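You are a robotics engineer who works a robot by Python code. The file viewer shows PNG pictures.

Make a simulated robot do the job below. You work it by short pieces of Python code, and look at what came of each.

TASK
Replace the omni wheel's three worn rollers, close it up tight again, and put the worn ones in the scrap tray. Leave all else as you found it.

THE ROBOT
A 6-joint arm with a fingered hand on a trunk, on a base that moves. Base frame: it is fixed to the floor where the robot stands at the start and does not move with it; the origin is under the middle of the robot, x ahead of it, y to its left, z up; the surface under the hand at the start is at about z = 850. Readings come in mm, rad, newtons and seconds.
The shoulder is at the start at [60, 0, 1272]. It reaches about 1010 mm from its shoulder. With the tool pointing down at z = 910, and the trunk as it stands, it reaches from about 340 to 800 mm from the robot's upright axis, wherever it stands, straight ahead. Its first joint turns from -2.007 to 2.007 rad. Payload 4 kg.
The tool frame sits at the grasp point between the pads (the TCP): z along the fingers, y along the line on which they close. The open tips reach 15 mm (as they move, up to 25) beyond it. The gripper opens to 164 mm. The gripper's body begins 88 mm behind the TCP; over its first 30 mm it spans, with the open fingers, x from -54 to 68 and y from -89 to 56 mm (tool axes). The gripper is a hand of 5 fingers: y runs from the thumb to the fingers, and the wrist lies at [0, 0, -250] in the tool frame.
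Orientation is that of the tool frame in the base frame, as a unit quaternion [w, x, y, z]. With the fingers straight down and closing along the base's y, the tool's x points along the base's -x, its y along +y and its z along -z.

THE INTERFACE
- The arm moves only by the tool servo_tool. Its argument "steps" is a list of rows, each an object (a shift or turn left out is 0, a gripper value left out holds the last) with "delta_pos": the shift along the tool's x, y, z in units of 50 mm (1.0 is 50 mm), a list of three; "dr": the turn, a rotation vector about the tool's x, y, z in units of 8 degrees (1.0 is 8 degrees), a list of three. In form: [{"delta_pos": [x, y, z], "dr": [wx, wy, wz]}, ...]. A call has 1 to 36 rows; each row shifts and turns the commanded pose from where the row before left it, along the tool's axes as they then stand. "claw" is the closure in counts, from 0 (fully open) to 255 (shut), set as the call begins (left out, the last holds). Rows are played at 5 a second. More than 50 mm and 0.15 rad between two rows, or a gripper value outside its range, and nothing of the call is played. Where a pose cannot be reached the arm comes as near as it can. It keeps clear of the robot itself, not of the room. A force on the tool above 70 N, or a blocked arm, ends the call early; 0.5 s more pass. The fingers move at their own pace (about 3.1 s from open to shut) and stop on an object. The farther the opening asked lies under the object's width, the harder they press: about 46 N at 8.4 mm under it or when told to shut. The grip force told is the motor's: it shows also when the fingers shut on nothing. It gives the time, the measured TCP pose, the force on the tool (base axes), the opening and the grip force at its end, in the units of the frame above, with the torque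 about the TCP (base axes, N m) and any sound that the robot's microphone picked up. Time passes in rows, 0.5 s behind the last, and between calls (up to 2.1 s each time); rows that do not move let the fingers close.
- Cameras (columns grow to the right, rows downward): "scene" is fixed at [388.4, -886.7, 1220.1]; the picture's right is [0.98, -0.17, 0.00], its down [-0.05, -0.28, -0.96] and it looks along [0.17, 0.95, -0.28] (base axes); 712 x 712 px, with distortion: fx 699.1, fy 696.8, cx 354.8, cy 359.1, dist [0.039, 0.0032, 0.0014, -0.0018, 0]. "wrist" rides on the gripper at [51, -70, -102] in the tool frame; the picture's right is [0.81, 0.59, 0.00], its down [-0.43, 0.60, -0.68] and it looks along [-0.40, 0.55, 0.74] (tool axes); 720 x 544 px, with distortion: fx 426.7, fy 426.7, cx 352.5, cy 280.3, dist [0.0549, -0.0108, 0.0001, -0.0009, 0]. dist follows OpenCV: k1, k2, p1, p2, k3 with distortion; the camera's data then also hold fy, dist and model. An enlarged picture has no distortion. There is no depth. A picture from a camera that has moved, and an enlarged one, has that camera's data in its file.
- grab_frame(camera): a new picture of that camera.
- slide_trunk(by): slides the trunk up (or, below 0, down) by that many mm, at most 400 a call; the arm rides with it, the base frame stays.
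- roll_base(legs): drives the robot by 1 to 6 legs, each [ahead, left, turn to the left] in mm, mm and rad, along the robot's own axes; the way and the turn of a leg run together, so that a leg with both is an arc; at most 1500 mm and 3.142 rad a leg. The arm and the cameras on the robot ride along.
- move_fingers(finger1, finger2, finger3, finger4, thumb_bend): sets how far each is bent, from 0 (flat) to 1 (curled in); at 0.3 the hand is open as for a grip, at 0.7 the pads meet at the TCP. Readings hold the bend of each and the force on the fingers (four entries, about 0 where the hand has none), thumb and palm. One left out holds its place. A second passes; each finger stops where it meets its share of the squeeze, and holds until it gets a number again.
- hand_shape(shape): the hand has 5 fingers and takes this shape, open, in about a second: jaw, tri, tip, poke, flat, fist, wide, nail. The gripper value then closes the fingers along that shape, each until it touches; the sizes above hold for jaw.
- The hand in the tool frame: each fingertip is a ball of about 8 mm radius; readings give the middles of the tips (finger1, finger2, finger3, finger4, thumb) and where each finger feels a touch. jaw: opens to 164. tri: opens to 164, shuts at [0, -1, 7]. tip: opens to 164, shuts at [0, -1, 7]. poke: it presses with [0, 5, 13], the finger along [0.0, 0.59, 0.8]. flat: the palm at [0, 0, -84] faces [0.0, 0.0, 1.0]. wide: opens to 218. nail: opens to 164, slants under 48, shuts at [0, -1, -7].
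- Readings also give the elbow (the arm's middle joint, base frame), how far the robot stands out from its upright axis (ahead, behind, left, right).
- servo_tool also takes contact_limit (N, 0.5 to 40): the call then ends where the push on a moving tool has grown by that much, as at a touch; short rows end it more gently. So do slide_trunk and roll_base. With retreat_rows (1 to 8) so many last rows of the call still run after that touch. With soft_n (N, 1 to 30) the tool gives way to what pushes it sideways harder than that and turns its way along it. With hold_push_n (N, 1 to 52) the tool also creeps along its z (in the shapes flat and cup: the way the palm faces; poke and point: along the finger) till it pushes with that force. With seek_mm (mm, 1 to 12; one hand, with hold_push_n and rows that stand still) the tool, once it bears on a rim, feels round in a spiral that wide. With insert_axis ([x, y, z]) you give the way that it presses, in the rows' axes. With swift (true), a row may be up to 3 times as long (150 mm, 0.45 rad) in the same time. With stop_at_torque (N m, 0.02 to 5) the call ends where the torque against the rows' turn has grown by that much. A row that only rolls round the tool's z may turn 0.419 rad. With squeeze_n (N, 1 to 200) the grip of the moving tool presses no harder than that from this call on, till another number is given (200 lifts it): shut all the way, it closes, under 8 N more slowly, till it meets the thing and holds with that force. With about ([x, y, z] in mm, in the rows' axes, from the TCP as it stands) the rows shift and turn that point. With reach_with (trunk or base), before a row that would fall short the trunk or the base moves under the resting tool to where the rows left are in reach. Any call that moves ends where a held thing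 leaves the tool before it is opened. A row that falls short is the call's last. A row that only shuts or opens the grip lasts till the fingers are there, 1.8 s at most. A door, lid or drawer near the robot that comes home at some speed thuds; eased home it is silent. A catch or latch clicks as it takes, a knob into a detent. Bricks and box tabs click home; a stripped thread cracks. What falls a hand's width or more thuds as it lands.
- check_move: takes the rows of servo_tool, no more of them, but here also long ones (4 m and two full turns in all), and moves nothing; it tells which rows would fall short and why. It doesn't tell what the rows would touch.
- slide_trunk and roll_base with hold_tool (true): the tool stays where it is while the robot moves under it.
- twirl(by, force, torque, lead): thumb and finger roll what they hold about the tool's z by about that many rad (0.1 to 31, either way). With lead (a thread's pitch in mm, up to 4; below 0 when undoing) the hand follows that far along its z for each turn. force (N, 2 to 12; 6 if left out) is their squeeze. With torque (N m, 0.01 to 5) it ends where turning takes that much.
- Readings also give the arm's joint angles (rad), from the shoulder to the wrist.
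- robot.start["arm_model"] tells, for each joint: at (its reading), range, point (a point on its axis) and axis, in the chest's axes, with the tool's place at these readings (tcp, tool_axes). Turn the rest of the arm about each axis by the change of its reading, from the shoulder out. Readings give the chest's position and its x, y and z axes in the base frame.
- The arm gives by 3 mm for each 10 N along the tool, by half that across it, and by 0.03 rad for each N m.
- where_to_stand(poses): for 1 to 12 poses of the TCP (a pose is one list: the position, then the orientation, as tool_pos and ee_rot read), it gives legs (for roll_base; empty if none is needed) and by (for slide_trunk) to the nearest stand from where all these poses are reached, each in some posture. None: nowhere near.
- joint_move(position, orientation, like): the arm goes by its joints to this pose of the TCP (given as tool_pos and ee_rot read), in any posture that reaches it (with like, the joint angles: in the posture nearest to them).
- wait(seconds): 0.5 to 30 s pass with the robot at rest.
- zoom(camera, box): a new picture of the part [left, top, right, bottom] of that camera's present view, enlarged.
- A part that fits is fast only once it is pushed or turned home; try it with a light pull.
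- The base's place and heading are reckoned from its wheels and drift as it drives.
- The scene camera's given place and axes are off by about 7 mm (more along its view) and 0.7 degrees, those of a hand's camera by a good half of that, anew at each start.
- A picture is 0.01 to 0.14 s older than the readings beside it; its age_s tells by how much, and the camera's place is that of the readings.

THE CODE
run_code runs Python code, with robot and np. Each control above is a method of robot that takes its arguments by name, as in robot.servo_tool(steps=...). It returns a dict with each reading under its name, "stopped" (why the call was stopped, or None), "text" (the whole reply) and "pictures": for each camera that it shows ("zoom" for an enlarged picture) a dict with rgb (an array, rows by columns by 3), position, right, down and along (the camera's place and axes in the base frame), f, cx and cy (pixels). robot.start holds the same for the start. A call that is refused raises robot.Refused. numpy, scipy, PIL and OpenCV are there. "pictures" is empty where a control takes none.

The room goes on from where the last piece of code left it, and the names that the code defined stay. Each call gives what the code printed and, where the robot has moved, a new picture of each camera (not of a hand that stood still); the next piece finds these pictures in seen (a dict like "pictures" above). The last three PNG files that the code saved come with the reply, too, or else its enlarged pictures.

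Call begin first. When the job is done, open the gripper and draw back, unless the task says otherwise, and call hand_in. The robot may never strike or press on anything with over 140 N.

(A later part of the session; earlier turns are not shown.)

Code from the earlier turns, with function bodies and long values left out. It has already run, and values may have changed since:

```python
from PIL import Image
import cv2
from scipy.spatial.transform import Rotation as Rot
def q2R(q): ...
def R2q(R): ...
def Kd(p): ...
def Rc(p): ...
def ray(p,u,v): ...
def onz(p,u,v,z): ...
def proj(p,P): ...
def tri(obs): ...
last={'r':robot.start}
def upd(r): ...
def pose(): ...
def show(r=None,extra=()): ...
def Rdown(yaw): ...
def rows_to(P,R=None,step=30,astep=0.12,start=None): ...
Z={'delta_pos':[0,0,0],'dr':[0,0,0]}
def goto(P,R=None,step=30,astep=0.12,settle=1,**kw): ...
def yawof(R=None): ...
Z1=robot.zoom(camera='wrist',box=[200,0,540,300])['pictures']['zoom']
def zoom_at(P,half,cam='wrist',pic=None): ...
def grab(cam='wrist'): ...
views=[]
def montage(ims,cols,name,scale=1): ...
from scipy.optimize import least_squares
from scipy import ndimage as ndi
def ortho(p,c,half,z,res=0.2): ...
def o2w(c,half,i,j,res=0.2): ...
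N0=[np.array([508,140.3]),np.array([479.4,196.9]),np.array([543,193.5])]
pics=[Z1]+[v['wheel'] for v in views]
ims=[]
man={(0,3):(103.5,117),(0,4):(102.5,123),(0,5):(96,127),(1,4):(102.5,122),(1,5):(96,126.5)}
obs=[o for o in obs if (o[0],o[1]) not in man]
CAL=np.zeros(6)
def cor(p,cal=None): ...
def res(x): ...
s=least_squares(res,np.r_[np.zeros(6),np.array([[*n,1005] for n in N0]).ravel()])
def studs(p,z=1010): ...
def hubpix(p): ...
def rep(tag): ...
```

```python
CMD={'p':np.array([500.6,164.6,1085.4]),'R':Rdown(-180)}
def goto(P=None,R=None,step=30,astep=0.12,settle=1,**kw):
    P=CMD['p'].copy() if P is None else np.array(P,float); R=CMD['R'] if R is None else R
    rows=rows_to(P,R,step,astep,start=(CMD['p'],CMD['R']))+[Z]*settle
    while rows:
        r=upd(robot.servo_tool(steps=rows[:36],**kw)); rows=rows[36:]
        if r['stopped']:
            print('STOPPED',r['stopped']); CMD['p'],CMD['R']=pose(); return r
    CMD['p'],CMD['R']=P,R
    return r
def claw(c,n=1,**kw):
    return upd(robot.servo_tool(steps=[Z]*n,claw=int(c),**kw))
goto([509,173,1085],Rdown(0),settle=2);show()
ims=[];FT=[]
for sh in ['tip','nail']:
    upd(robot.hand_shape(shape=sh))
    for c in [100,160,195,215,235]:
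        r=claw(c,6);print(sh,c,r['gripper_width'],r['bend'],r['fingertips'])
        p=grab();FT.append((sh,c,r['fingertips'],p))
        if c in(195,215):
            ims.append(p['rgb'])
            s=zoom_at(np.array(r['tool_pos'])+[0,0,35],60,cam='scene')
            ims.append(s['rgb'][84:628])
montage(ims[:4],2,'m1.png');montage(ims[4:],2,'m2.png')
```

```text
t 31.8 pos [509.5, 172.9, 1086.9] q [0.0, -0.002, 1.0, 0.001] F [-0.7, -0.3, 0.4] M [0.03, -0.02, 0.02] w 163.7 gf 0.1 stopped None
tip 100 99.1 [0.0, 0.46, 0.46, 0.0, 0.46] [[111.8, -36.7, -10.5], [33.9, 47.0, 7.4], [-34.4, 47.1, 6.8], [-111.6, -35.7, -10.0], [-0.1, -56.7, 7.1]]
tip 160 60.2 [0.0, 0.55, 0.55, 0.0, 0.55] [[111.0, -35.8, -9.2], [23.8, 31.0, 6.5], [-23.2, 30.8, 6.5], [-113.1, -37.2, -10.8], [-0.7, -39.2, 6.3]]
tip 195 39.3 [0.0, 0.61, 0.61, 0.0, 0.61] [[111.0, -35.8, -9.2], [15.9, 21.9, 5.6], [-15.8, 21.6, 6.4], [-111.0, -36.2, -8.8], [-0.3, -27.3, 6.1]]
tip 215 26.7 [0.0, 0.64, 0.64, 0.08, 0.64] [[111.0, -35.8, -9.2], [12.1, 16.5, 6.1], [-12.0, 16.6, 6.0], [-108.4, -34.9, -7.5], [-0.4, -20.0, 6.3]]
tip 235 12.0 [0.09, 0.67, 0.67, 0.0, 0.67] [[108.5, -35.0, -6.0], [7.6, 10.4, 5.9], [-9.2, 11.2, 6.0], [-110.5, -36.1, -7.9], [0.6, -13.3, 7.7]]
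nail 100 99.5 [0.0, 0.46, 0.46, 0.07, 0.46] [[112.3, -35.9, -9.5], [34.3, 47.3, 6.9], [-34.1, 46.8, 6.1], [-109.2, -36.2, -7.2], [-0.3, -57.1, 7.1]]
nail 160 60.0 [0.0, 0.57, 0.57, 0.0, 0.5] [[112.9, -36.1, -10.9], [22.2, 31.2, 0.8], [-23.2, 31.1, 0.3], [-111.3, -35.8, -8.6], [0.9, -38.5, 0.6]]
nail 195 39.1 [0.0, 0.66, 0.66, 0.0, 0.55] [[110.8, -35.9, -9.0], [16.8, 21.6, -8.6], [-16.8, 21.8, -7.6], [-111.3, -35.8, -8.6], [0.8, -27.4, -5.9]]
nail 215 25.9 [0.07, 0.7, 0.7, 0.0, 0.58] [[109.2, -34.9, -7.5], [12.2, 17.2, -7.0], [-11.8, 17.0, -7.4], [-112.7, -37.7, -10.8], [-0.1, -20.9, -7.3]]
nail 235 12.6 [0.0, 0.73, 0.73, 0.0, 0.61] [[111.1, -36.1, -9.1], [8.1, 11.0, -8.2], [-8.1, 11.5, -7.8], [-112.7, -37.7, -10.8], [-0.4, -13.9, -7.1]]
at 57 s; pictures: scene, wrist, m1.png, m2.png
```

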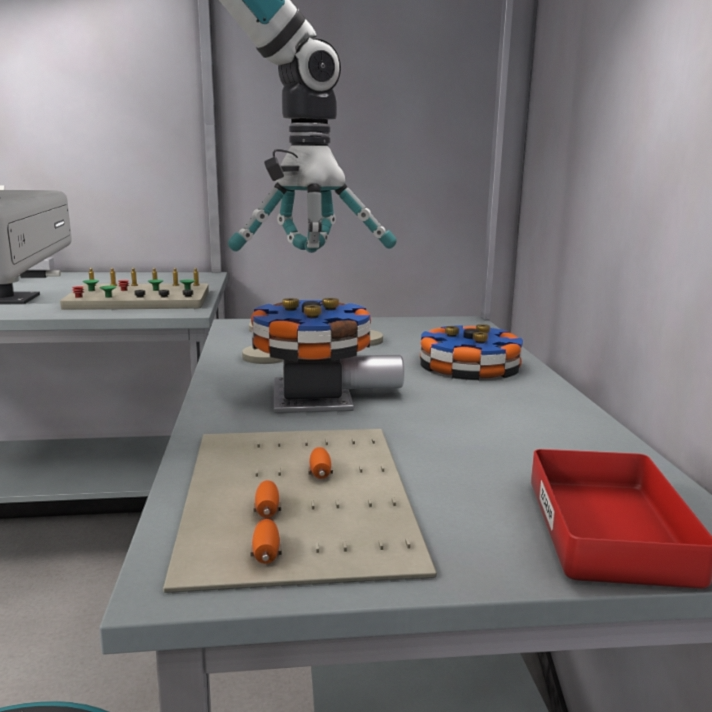

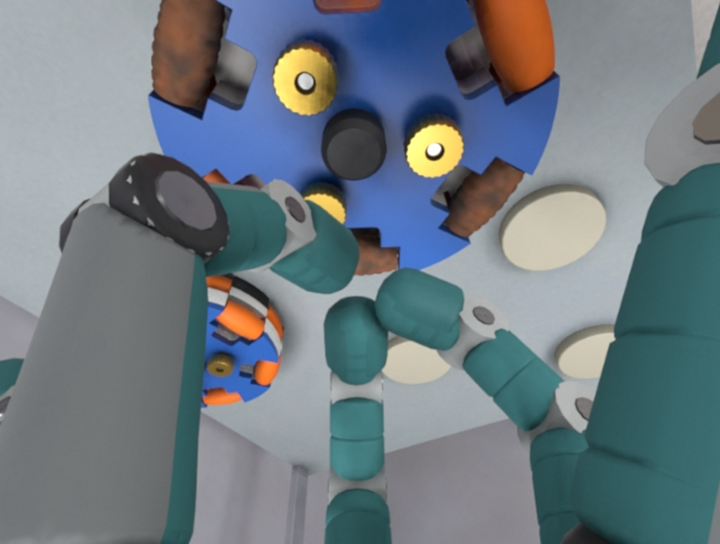

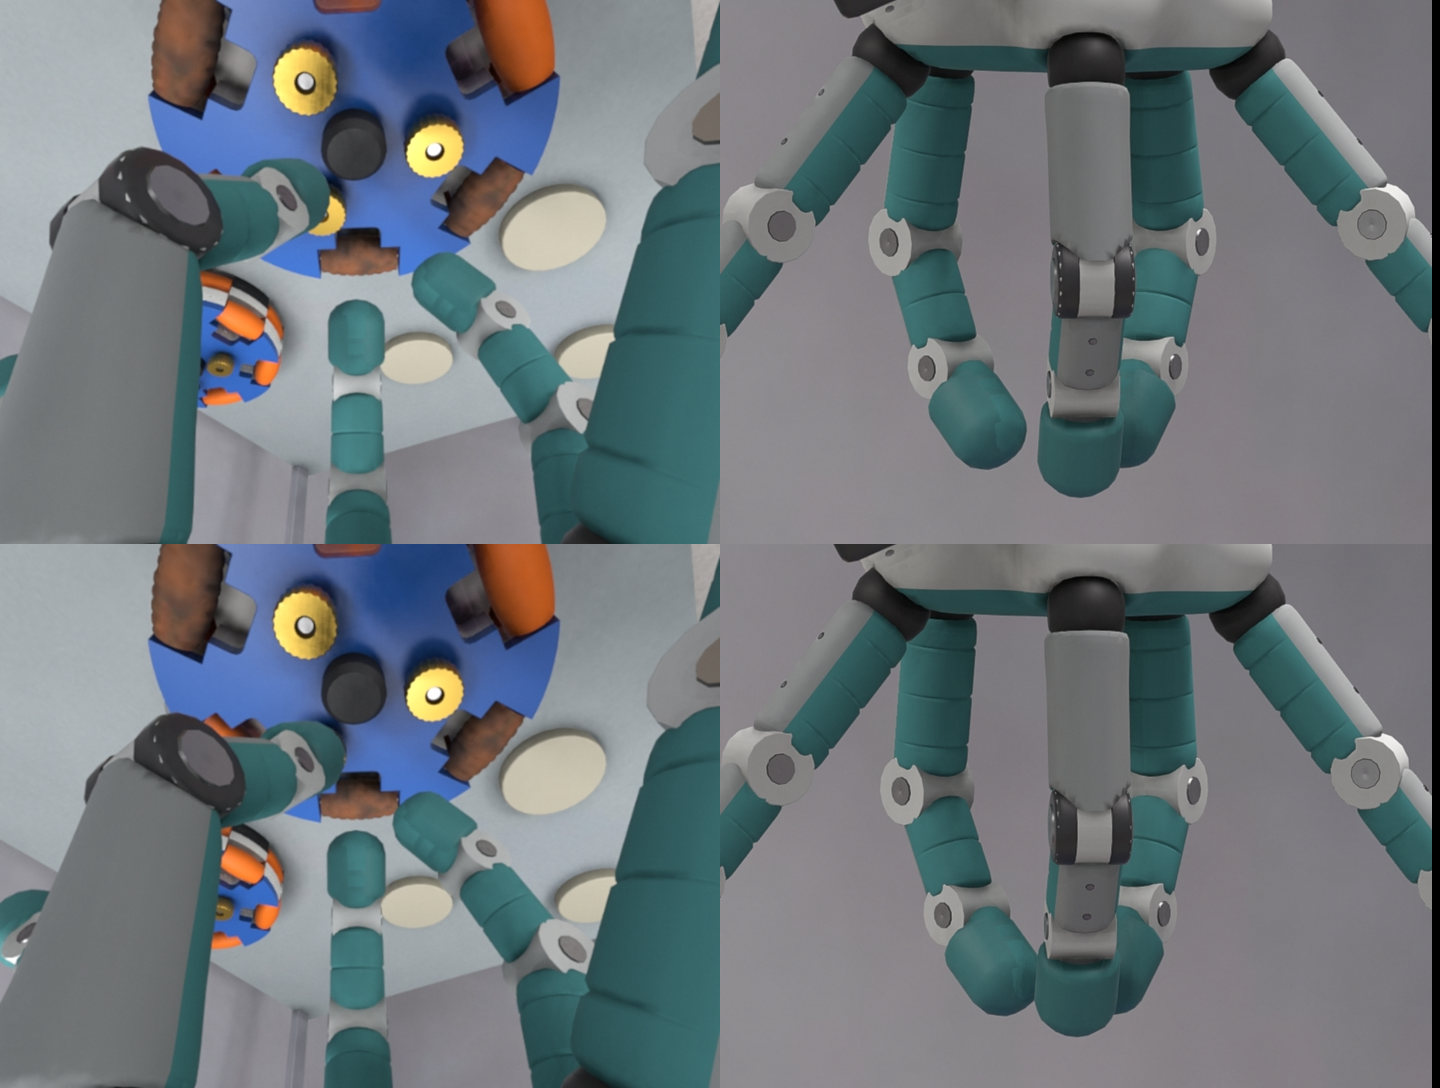

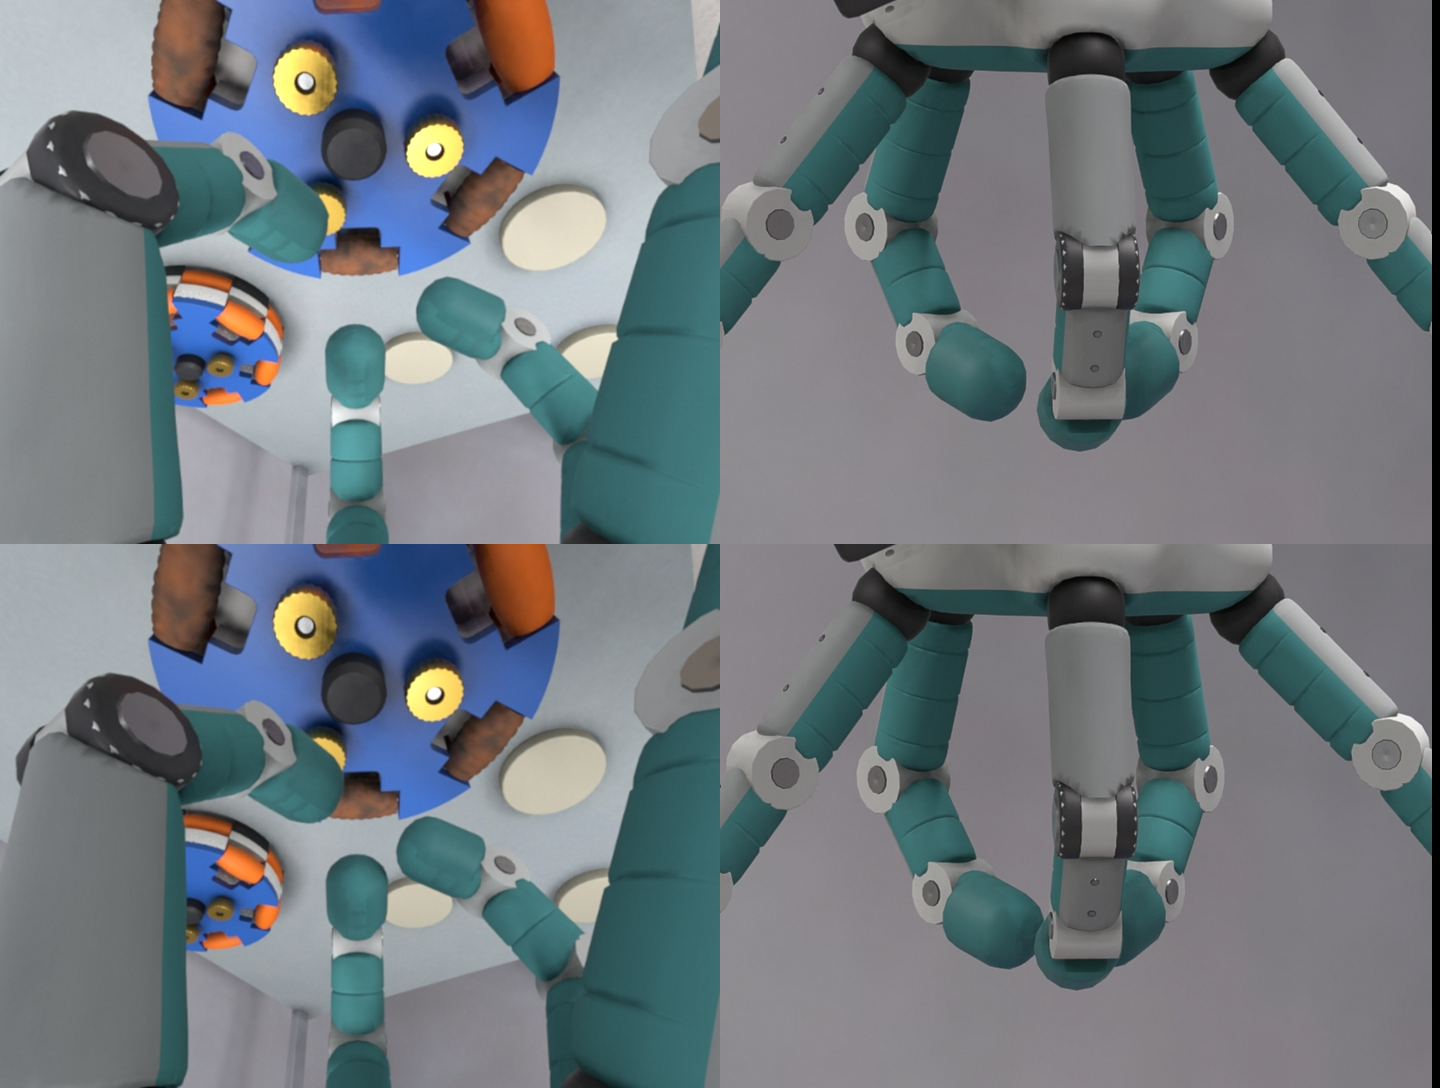

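```python
import time
CAL=s_cal=np.r_[1.2,2.18,1.77,np.radians([0.255,-0.604,0.235])]
NUT=[np.array([507.5,138.4]),np.array([480.6,192.9]),np.array([541.2,188.9])]
upd(robot.hand_shape(shape='tip'))
r=claw(250,10,squeeze_n=5);print(r['fingertips'],r['gripper_width'])
goto([*NUT[0],1045],Rdown(0),settle=2);show()
pA=grab()
def touch(dz,lim=2,step=1.0,**kw):
    P=CMD['p']+[0,0,-dz]
    r=goto(P,step=step,settle=0,contact_limit=lim,**kw);return r
r=touch(28,2,1.0);print(r['text'])
r=upd(robot.wait(seconds=0.5));show(extra=['fingertips','finger forces'])
sA=zoom_at([507,170,1000],70,cam='scene')
Image.fromarray(sA['rgb']).save('m1.png')
```

```text
[[113.1, -37.8, -10.7], [7.2, 7.1, 7.5], [-6.8, 8.8, 6.5], [-113.3, -36.2, -10.8], [0.2, -10.4, 6.5]] 4.1
t 66.0 pos [507.7, 136.9, 1047.2] q [-0.001, -0.001, 1.0, 0.001] F [-0.2, -0.2, 0.2] M [-0.02, -0.02, 0.01] w 4.1 gf 0.1 stopped None
STOPPED stopped in row 28: the force on the tool changed by as much as was asked; the commanded pose now lies on the row's line, as far along as the tool got
time: 72.1
tool_pos: [507.9, 138.7, 1019.8]
ee_rot: [-0.001, -0.001, 1.0, 0.001]
contact_force: [-0.2, -0.7, 0.1]
moment: [0.0, 0.01, -0.04]
gripper_width: 4.2
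grip_force: 0.1
shape: tip
bend: [0.07, 0.69, 0.69, 0.0, 0.69]
finger forces: [0.0, 0.1, 0.0, 0.1, 0.0, 0.1]
fingertips: [[109.0, -35.5, -7.3], [7.2, 7.1, 7.5], [-6.8, 8.8, 6.5], [-113.3, -36.2, -10.8], [0.2, -10.4, 6.5]]
joint angles: [-0.297, 0.463, 0.0, 2.032, 0.005, 0.646, -1.281]
elbow: [245.4, 55.7, 1570.7]
joints allow a turn about the tool's z of: [4.189, -1.745]
trunk travel left (down, up): [-800.0, 190.0]
robot x, y, heading: [1.4, 0.7, -0.003]
stands out: [634.0, 308.0, 308.0, 308.0]
chest position: [0.6, 1.5, 1271.8]
chest axes: [[1.0, 0.0, -0.0013], [0.0, 1.0, -0.0013], [0.0013, 0.0013, 1.0]]
stopped in row 28: the force on the tool changed by as much as was asked; the commanded pose now lies on the row's line, as far along as the tool got
t 72.6 pos [507.8, 138.8, 1019.8] q [-0.001, -0.001, 1.0, 0.001] F [0.4, 0.4, 0.3] M [0.03, -0.04, 0.05] w 4.2 gf 0.1 stopped None
   fingertips [[109.0, -35.5, -7.3], [7.2, 7.1, 7.5], [-6.8, 8.8, 6.5], [-113.3, -36.2, -10.8], [0.2, -10.4, 6.5]]
   finger forces [0.0, 0.0, 0.0, 0.1, 0.0, 0.1]
at 73 s; pictures: scene, wrist, m1.png
```

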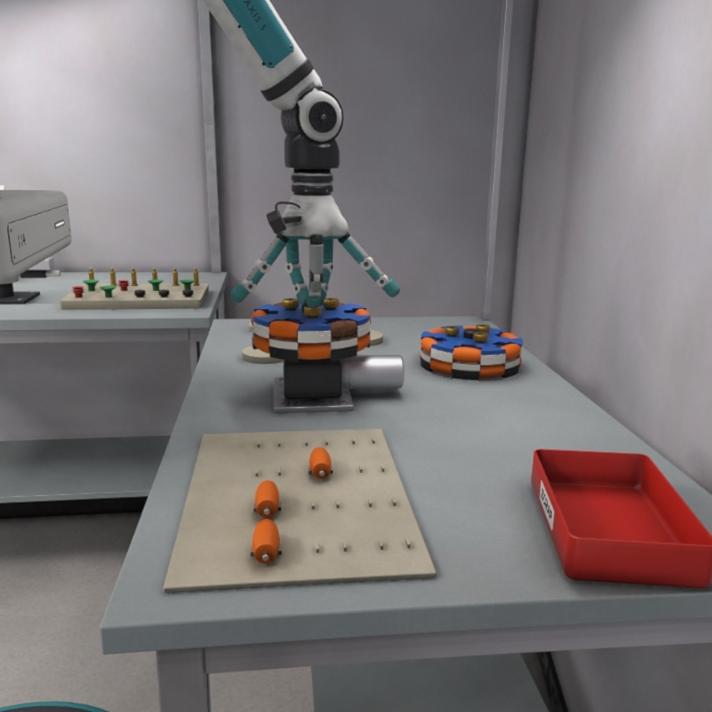

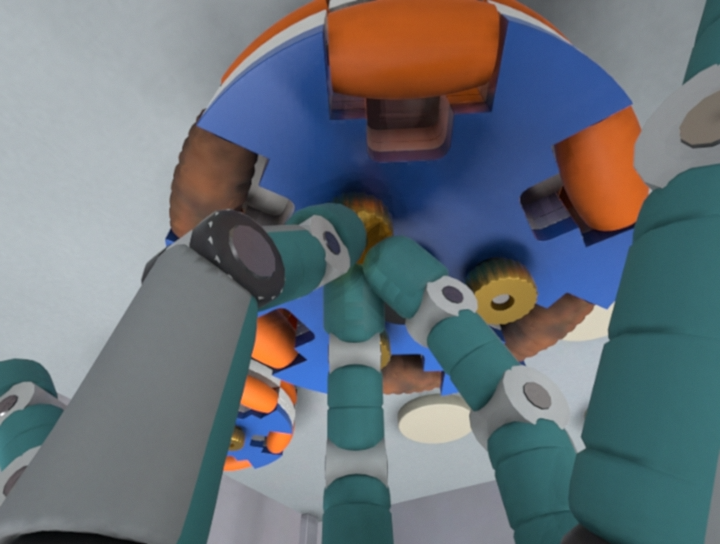

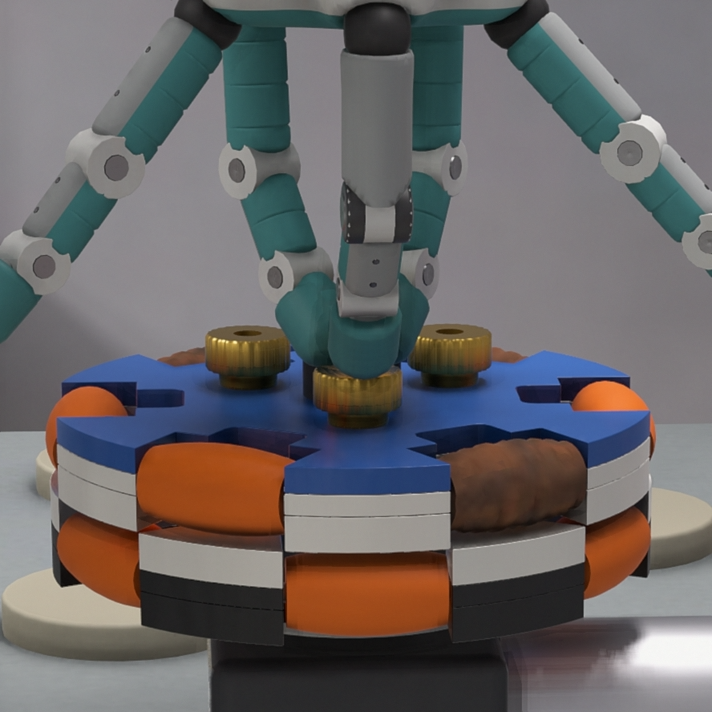

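```python
CMD['R']=Rdown(0)
for i in range(4):
    r=goto(CMD['p']+[0,0,-0.7],settle=3);show(extra=['finger forces'])
    if r['contact_force'][2]>3: break
print(r['fingertips'])
pT=grab()
goto([*NUT[0],1045],settle=2);show()
```

```text
t 73.5 pos [508.3, 138.9, 1019.6] q [-0.001, -0.001, 1.0, 0.001] F [-1.9, 0.3, 3.1] M [0.05, 0.02, 0.03] w 4.2 gf 0.0 stopped None
   finger forces [0.0, 3.6, 0.1, 0.1, 0.1, 0.0]
[[109.0, -35.5, -7.3], [7.2, 7.1, 7.5], [-6.8, 8.8, 6.5], [-113.3, -36.2, -10.8], [0.2, -10.4, 6.5]]
t 74.3 pos [508.9, 138.8, 1045.7] q [-0.001, -0.001, 1.0, 0.001] F [0.4, 0.2, -0.2] M [0.01, 0.03, -0.02] w 4.5 gf 0.1 stopped None
at 74 s; pictures: scene, wrist
```

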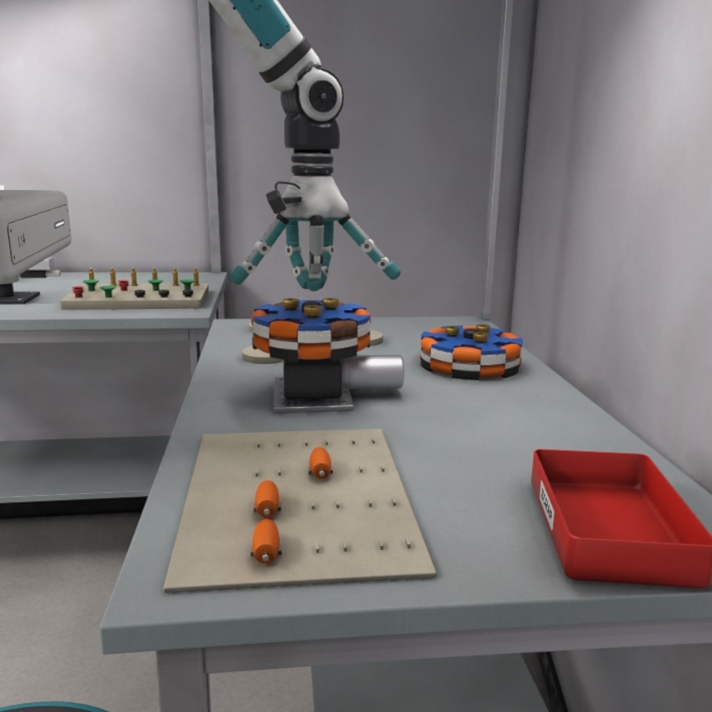

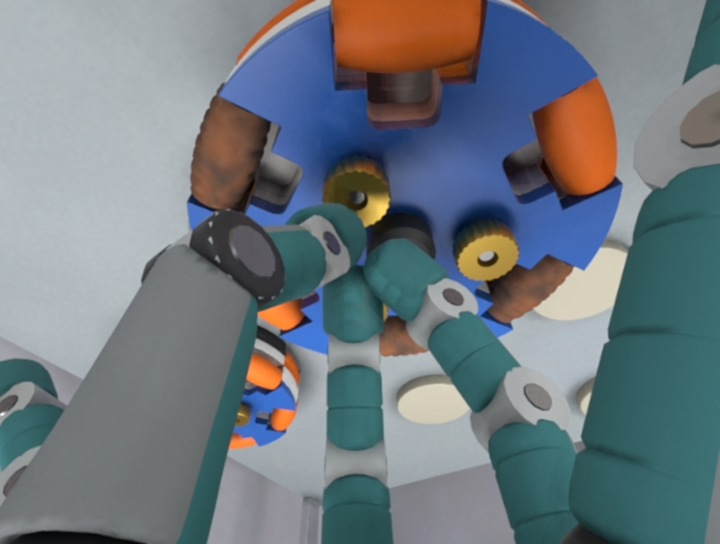

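```python
goto([509,173,1090],Rdown(0))
claw(0,10,squeeze_n=200)
C=np.mean(NUT,0)
more=[]
def find_studs(p,guess,z=1002,half=9):
    out=[]
    for k,c in enumerate(guess):
        o=ortho(p,c,half,z).astype(float)
        if (o.sum(2)==0).mean()>0.02: continue
        # the stud: a disc (r=3.1mm) with high blue value inside a dark/yellow surround
        b=o[...,2]/(o[...,0]+o[...,1]+40)*2*np.minimum(1,o.sum(2)/250)
        n=o.shape[0];yy,xx=np.mgrid[-22:23,-22:23];rr=np.hypot(xx,yy)*.2
        T=np.where(rr<3.0,1.,0)/np.sum(rr<3.0)-np.where((rr>=3.3)&(rr<4.3),1.,0)/np.sum((rr>=3.3)&(rr<4.3))
        s=cv2.filter2D(b,-1,T);s[:22]=s[-22:]=-1;s[:,:22]=s[:,-22:]=-1
        j,i=np.unravel_index(np.argmax(s),s.shape)
        if s[j,i]>0.2: out.append((k,o2w(c,half,i,j),s[j,i]))
    return out
for yaw,h,off in [(0,1050,(0,0)),(40,1060,(10,-10)),(90,1140,(25,-35)),(90,1050,(0,0)),(-30,1170,(40,-60)),(-60,1050,(0,0)),(-90,1100,(30,-40)),(-130,1050,(0,5)),(-160,1160,(10,-30)),(-200,1050,(0,0)),(-225,1090,(25,-35))]:
    R=Rdown(yaw)
    if abs(yaw-yawof(CMD['R']))%360>150 and abs(yaw-yawof(CMD['R']))%360<210: print('big')
    goto(np.array([*C,h])+R@np.array([*off,0]),R,settle=3)
    w=grab();z=zoom_at([*C,1002],150,pic=w);more.append(z)
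    print(yaw,h,[(k,w_,round(s,2)) for k,w_,s in find_studs(z,NUT)])
montage([m['rgb'] for m in more],4,'m1.png',0.5)
goto([509,173,1090],Rdown(-120));goto([509,173,1090],Rdown(0));show()
```

```text
0 1050 [(0, array([507.8, 138.1]), np.float64(0.68)), (1, array([478.7, 195.6]), np.float64(0.66)), (2, array([543.1, 191.8]), np.float64(0.62))]
40 1060 [(0, array([506. , 139.5]), np.float64(0.67)), (1, array([477.1, 197. ]), np.float64(0.48)), (2, array([541.5, 193.4]), np.float64(0.61))]
90 1140 [(0, array([504.2, 137.3]), np.float64(0.6)), (1, array([476.1, 194. ]), np.float64(0.53)), (2, array([539.1, 190.6]), np.float64(0.6))]
90 1050 [(0, array([505.4, 136.5]), np.float64(0.63)), (1, array([476.5, 193.8]), np.float64(0.56)), (2, array([540.3, 190.2]), np.float64(0.66))]
-30 1170 [(0, array([511.2, 139.1]), np.float64(0.5)), (1, array([482.5, 196. ]), np.float64(0.49)), (2, array([545.7, 192.2]), np.float64(0.55))]
-60 1050 [(0, array([511.6, 135.3]), np.float64(0.59)), (1, array([482.5, 193.4]), np.float64(0.7)), (2, array([545.7, 189.6]), np.float64(0.29))]
-90 1100 [(0, array([512. , 135.1]), np.float64(0.56)), (1, array([483.7, 192.2]), np.float64(0.53)), (2, array([545.7, 188.4]), np.float64(0.22))]
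-130 1050 [(0, array([509. , 133.9]), np.float64(0.61)), (1, array([480.1, 191.2]), np.float64(0.64)), (2, array([544.5, 187.4]), np.float64(0.59))]
-160 1160 [(0, array([508.4, 134.9]), np.float64(0.59)), (1, array([479.7, 191.4]), np.float64(0.62)), (2, array([543.1, 187.8]), np.float64(0.62))]
-200 1050 [(0, array([505.6, 133.9]), np.float64(0.56)), (1, array([476.7, 191. ]), np.float64(0.59)), (2, array([540.5, 187.2]), np.float64(0.66))]
-225 1090 [(0, array([504.4, 134.7]), np.float64(0.57)), (1, array([476.1, 191.8]), np.float64(0.48)), (2, array([539.3, 188. ]), np.float64(0.63))]
t 109.2 pos [509.2, 173.4, 1091.7] q [0.0, -0.003, 1.0, 0.002] F [-0.3, -0.3, 0.3] M [-0.03, 0.04, 0.01] w 163.0 gf 0.0 stopped None
at 109 s; pictures: scene, wrist, m1.png
```

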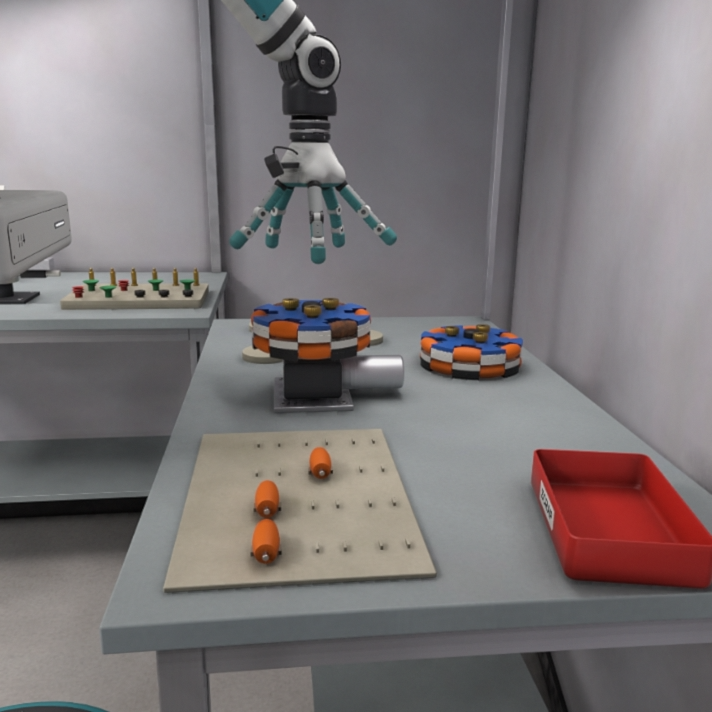

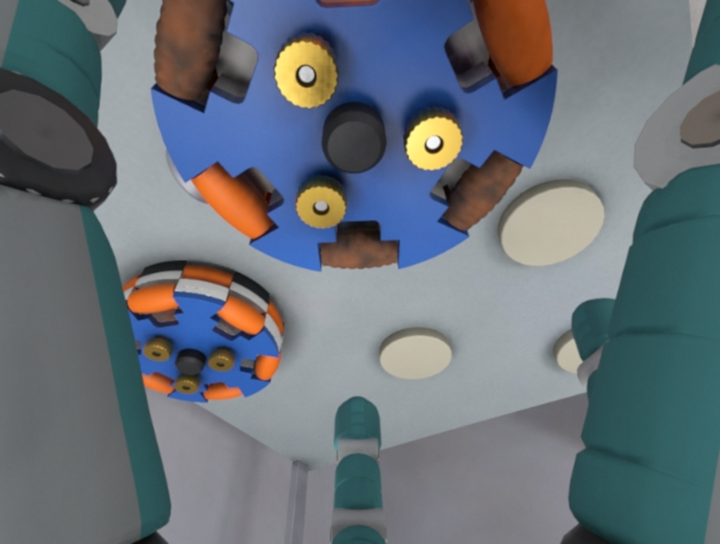

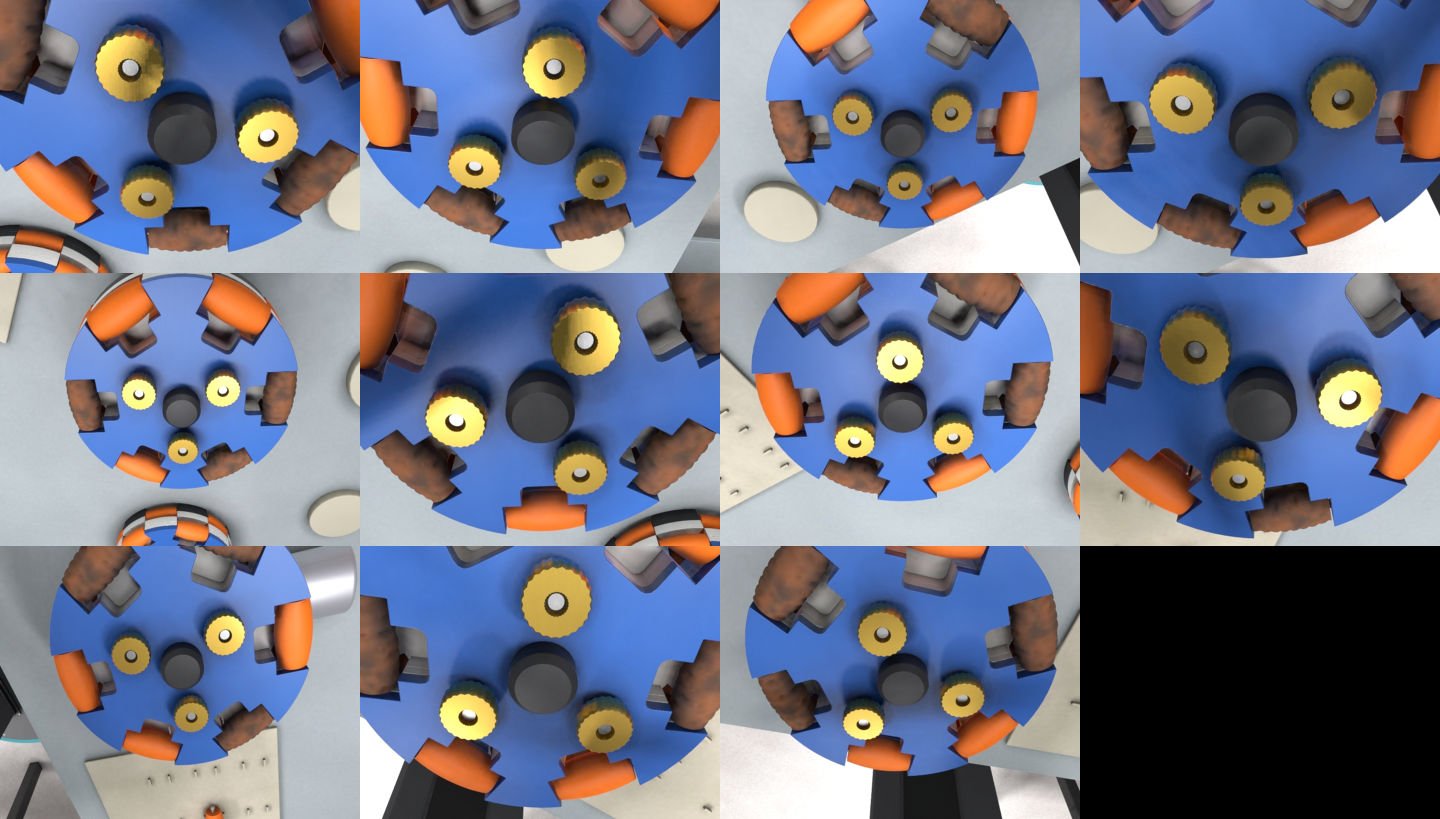

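```python
allp=pics+more+[FT[0][3]]
obs=[]
for i,p in enumerate(allp):
    for k,w,s in find_studs(p,NUT,half=11):
        if s>0.35: obs.append((k,i,proj(p,[*w,1002])[0]))
def res(x,zw):
    cal=x[:6];X=x[6:15].reshape(-1,3);D=x[15:].reshape(-1,3);out=[]
    cp=[cor(p,cal) for p in allp]
    for k,i,uv in obs:
        p=cp[i];o,w=ray(p,*uv);d=X[k]-o-D[i];e=Rc(p).T@(d-w*(d@w));out+=list(e[:2]/0.15)
    return np.r_[out,D.ravel()/0.65,cal[:3]/2.5,cal[3:]/0.005,(X[:,2]-1002)*zw]
for zw in [0.01,1.5]:
    s=least_squares(res,np.r_[np.zeros(6),np.array([[*n,1002] for n in NUT]).ravel(),np.zeros(3*len(allp))],args=(zw,))
    print(s.x[:3],np.degrees(s.x[3:6]),s.x[6:15].reshape(-1,3),s.cost,len(obs))
    print(np.sqrt(np.diag(np.linalg.inv(s.jac.T@s.jac)))[:15])
print(s.x[15:].reshape(-1,3))
CAL=s.x[:6].copy();STUD=s.x[6:15].reshape(-1,3).copy();NUT=[x[:2] for x in STUD];C=STUD.mean(0)[:2];print(C,[np.linalg.norm(n-C) for n in NUT],[np.degrees(np.arctan2(*(n-C)[::-1])) for n in NUT])
D=s.x[15:].reshape(-1,3)
def withD(i):
    p=cor(allp[i]);p['position']=p['position']+D[i];return p
def grid(o,c,half,res,step=10):
    o=o.copy();n=o.shape[0]
    for x in np.arange(np.ceil((c[0]-half)/step)*step,c[0]+half,step):
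        i=int(round((x-c[0])/res+n/2-.5));cv2.line(o,(i,0),(i,8),(255,255,255),1);cv2.putText(o,str(int(x)),(i-12,20),0,0.35,(0,0,0),1)
    for y in np.arange(np.ceil((c[1]-half)/step)*step,c[1]+half,step):
        j=int(round((c[1]-y)/res+n/2-.5));cv2.line(o,(0,j),(8,j),(255,255,255),1);cv2.putText(o,str(int(y)),(10,j+4),0,0.35,(0,0,0),1)
    return o
Image.fromarray(grid(ortho(withD(10),C,100,988.5,0.2),C,100,0.2)).save('m1.png')
Image.fromarray(grid(ortho(withD(14),C,100,988.5,0.2),C,100,0.2)).save('m2.png')
```

```text
[-0.815 -0.09  -0.282] [-0.116 -0.108  0.311] [[ 507.51   137.293 1007.948]
 [ 479.807  193.025 1007.98 ]
 [ 541.88   189.083 1008.075]] 30.266329725683864 51
[0.488 1.741 1.871 0.002 0.003 0.003 0.214 0.224 2.632 0.228 0.223 2.633 0.229 0.222 2.634]
[-0.799 -3.848  3.423] [-0.1   -0.113  0.316] [[ 507.495  137.2   1002.075]
 [ 479.716  193.101 1002.106]
 [ 541.975  189.139 1002.196]] 32.82040665693461 51
[0.488 0.507 0.897 0.002 0.003 0.003 0.214 0.22  0.387 0.224 0.221 0.387 0.225 0.221 0.387]
[[-0.066 -1.106 -1.208]
 [-0.908 -0.36  -1.248]
 [-0.436  0.182 -0.2  ]
 [ 0.624  0.245  0.059]
 [ 0.371 -0.342  0.204]
 [ 0.29  -0.044  0.551]
 [ 0.875  1.003  0.472]
 [ 0.334  0.054 -0.157]
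 [ 0.527  0.016  0.093]
 [-0.465  0.47   0.976]
 [-0.979 -0.24  -0.38 ]
 [-0.291  0.944 -0.629]
 [-1.058 -0.143 -0.194]
 [ 0.169 -0.349  0.079]
 [-0.254 -0.489  0.463]
 [ 0.422  0.139  0.962]
 [ 0.002 -0.034  0.23 ]
 [ 0.842  0.053 -0.431]]
[509.729 173.147] [np.float64(36.016019477440416), np.float64(36.040711388454035), np.float64(35.994222918024455)] [np.float64(-93.55521130486918), np.float64(146.3820904736351), np.float64(26.379389962350807)]
at 109 s; pictures: m1.png, m2.png
```

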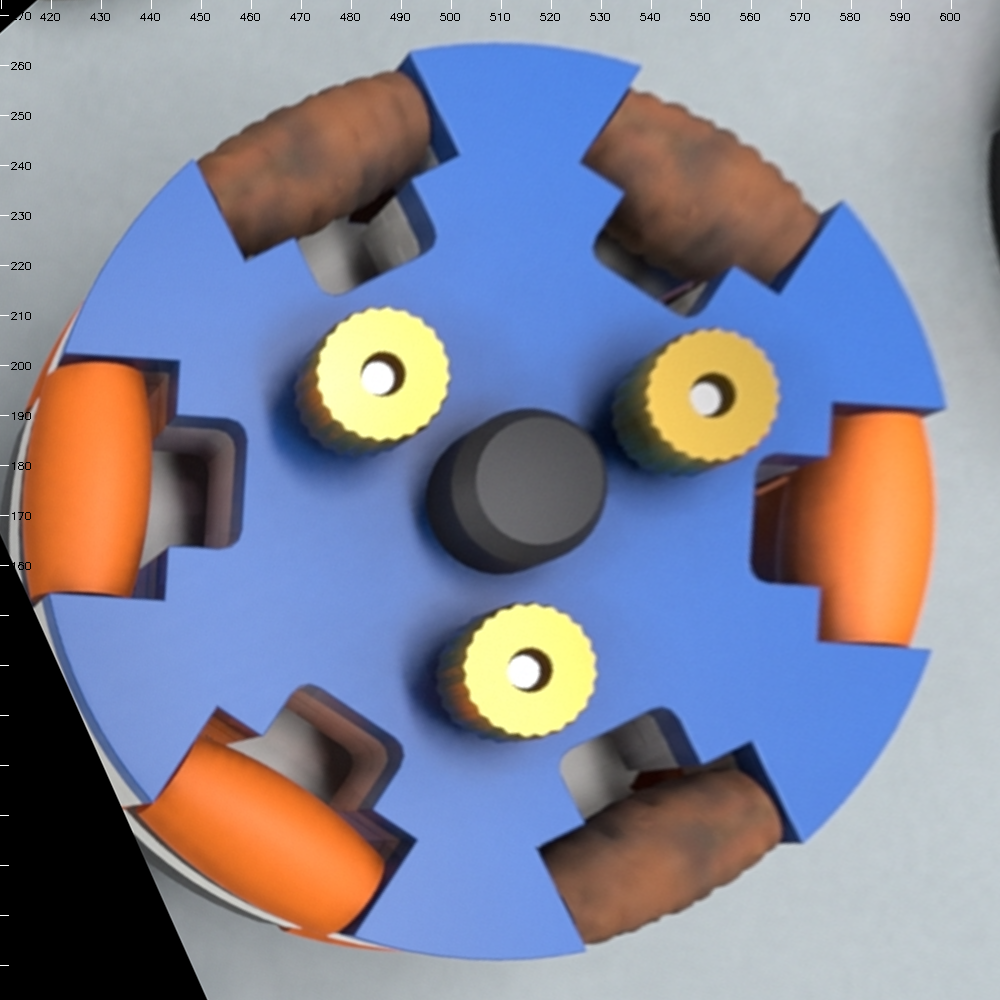

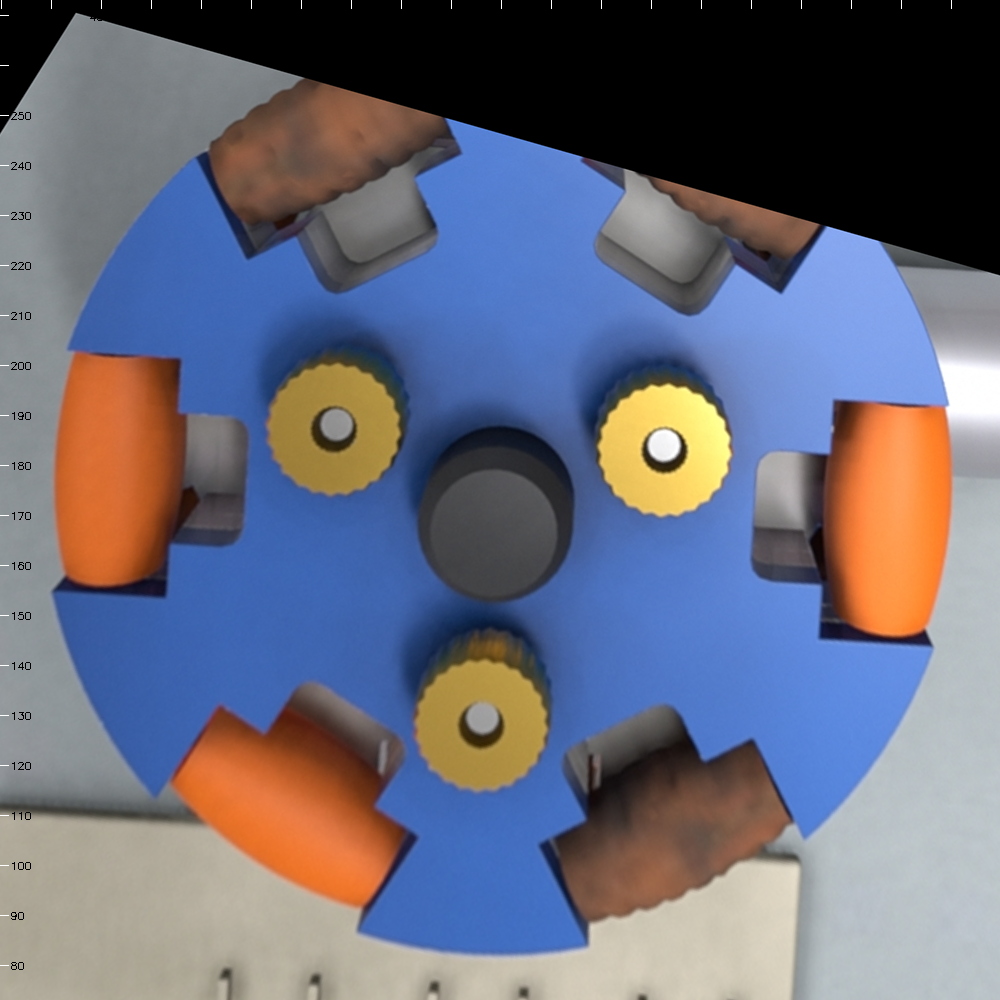

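```python
TH0=-3.6
def cw(w): return int(round(255*(1-w/164.)))
def gyaw(P,yaw,**kw):
    # go with a yaw change the long way if need be
    y0=CMD.get('yaw',yawof(CMD['R']));P=np.array(P,float);p0=CMD['p'].copy()
    n=int(np.ceil(abs(yaw-y0)/150)) or 1
    for i in range(1,n+1):
        r=goto(p0+(P-p0)*i/n,Rdown(y0+(yaw-y0)*i/n),**(kw if i==n else dict(kw,settle=0)))
        if r['stopped']: return r
    CMD['yaw']=yaw
    return r
CMD['yaw']=0
YN=[-111.6,-15.6,8.4]
gyaw([*NUT[0],1050],YN[0],claw=cw(40),settle=8);show()
r=goto([*NUT[0],1025],step=10,settle=1)
r=goto([*NUT[0],1006],step=3,settle=2,contact_limit=4);show(extra=['fingertips','finger forces'])
sA=zoom_at([507,170,1000],70,cam='scene')
Image.fromarray(sA['rgb']).save('m1.png')
```

```text
t 114.3 pos [509.2, 138.6, 1050.7] q [0.0, 0.824, 0.566, 0.001] F [-0.5, 0.5, 0.0] M [0.0, -0.01, 0.0] w 39.5 gf 0.0 stopped None
t 117.3 pos [508.7, 135.5, 1006.1] q [0.0, 0.824, 0.566, 0.001] F [-0.7, -0.6, 0.6] M [0.01, -0.01, 0.0] w 39.5 gf 0.0 stopped None
   fingertips [[113.4, -37.1, -11.1], [15.3, 22.1, 6.7], [-16.5, 22.9, 7.8], [-112.7, -37.7, -10.7], [0.1, -28.0, 7.1]]
   finger forces [0.1, 0.0, 0.0, 0.0, 0.0, 0.0]
at 117 s; pictures: scene, wrist, m1.png
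```

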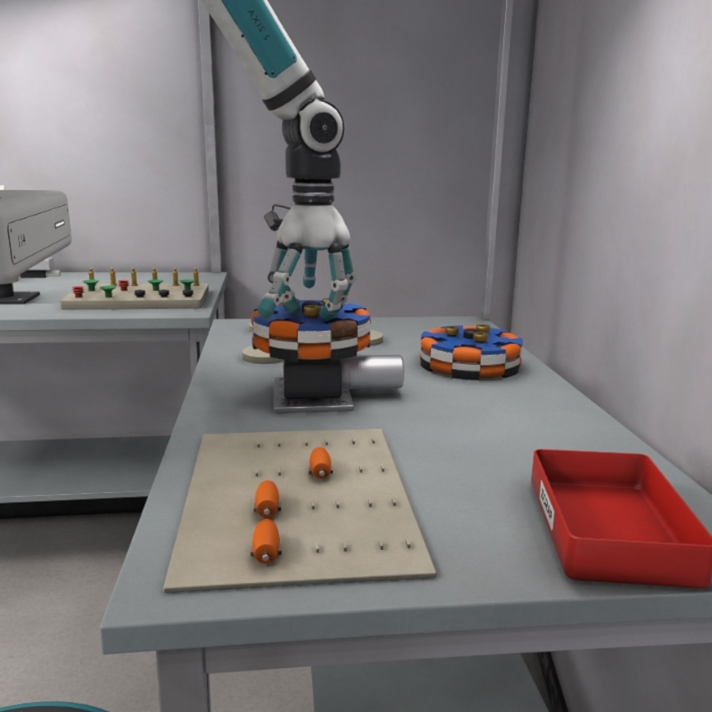

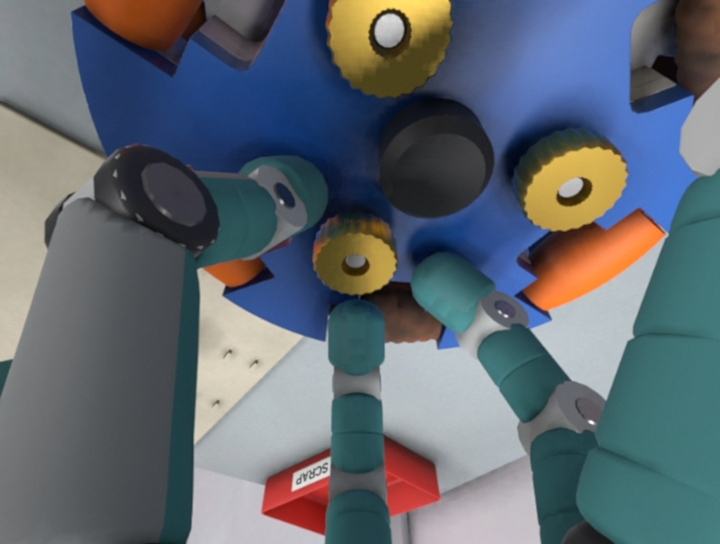

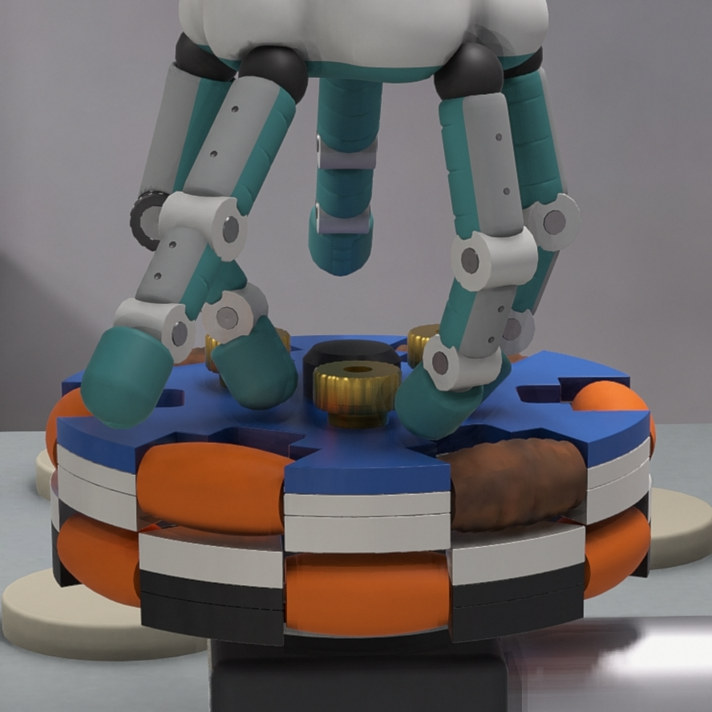

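```python
L=[p for p in allp[1:]]+[f[3] for f in FT[:1]]+[pA,pT]
cpos=np.mean([p['tR'].T@(p['position']-p['tp']) for p in L],0)
cR=Rot.from_matrix(np.array([p['tR'].T@Rc(p) for p in L])).mean().as_matrix()
print(cpos,cR.T)
def toolcam(p):
    # same picture, with camera pose in the tool frame
    q=dict(p);q['position']=cpos;q['right'],q['down'],q['along']=cR.T;return cor(q)
def ideal(p,P,R):
    q=toolcam(p);Rq=R@Rc(q);q['position']=np.array(P)+R@q['position'];q['right'],q['down'],q['along']=Rq.T;return q
w=grab();z=zoom_at([*NUT[0],1000],60,pic=w)
def nut_off(z,k):
    q=ideal(z,CMD['p'],CMD['R']);f=find_studs(q,[NUT[k]]);return (f[0][1]-NUT[k]) if f else None
print(nut_off(z,0))
q=ideal(w,CMD['p'],CMD['R']);print([(k,a-NUT[k]) for k,a,s in find_studs(q,NUT)])
r=claw(255,8,squeeze_n=8);print(r['text'])
z2=zoom_at([*NUT[0],1000],60);print(nut_off(z2,0))
montage([z['rgb'],z2['rgb']],2,'m1.png')
```

```text
[  51.418  -70.779 -101.803] [[ 0.81   0.587  0.   ]
 [-0.432  0.596 -0.677]
 [-0.398  0.548  0.736]]
[-1.9  2.9]
[(0, array([-1.9,  2.7])), (2, array([-1.5,  2.3]))]
time: 120.0
tool_pos: [508.3, 136.0, 1005.8]
ee_rot: [0.0, 0.824, 0.566, 0.0]
contact_force: [-2.8, 0.8, 0.6]
mean force: [-0.64, 0.47, -0.02]
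moment: [0.02, 0.01, -0.05]
gripper_width: 21.2
grip_force: 8.1
shape: tip
bend: [0.24, 0.65, 0.66, 0.23, 0.64]
finger forces: [0.0, 4.7, 3.9, 0.0, 8.6, 0.0]
fingertips: [[92.3, -30.1, 4.3], [9.4, 13.7, 7.1], [-9.6, 14.4, 5.4], [-92.8, -29.7, 3.5], [0.4, -19.8, 7.5]]
touch: [-, [7.5, 8.8, 6.4], [-6.4, 8.1, 6.4], -, [0.1, -13.4, 6.4]]
joint angles: [-0.291, 0.492, 0.0, 2.03, 0.003, 0.618, 0.656]
elbow: [252.5, 59.0, 1564.9]
joints allow a turn about the tool's z of: [2.269, -3.665]
trunk travel left (down, up): [-800.0, 190.0]
robot x, y, heading: [1.4, 0.7, -0.003]
stands out: [571.0, 308.0, 308.0, 308.0]
chest position: [2.6, 1.8, 1272.9]
chest axes: [[1.0, 0.0, -0.0013], [0.0, 1.0, -0.0015], [0.0013, 0.0015, 1.0]]
[-1.3  2.1]
at 120 s; pictures: scene, wrist, m1.png
```

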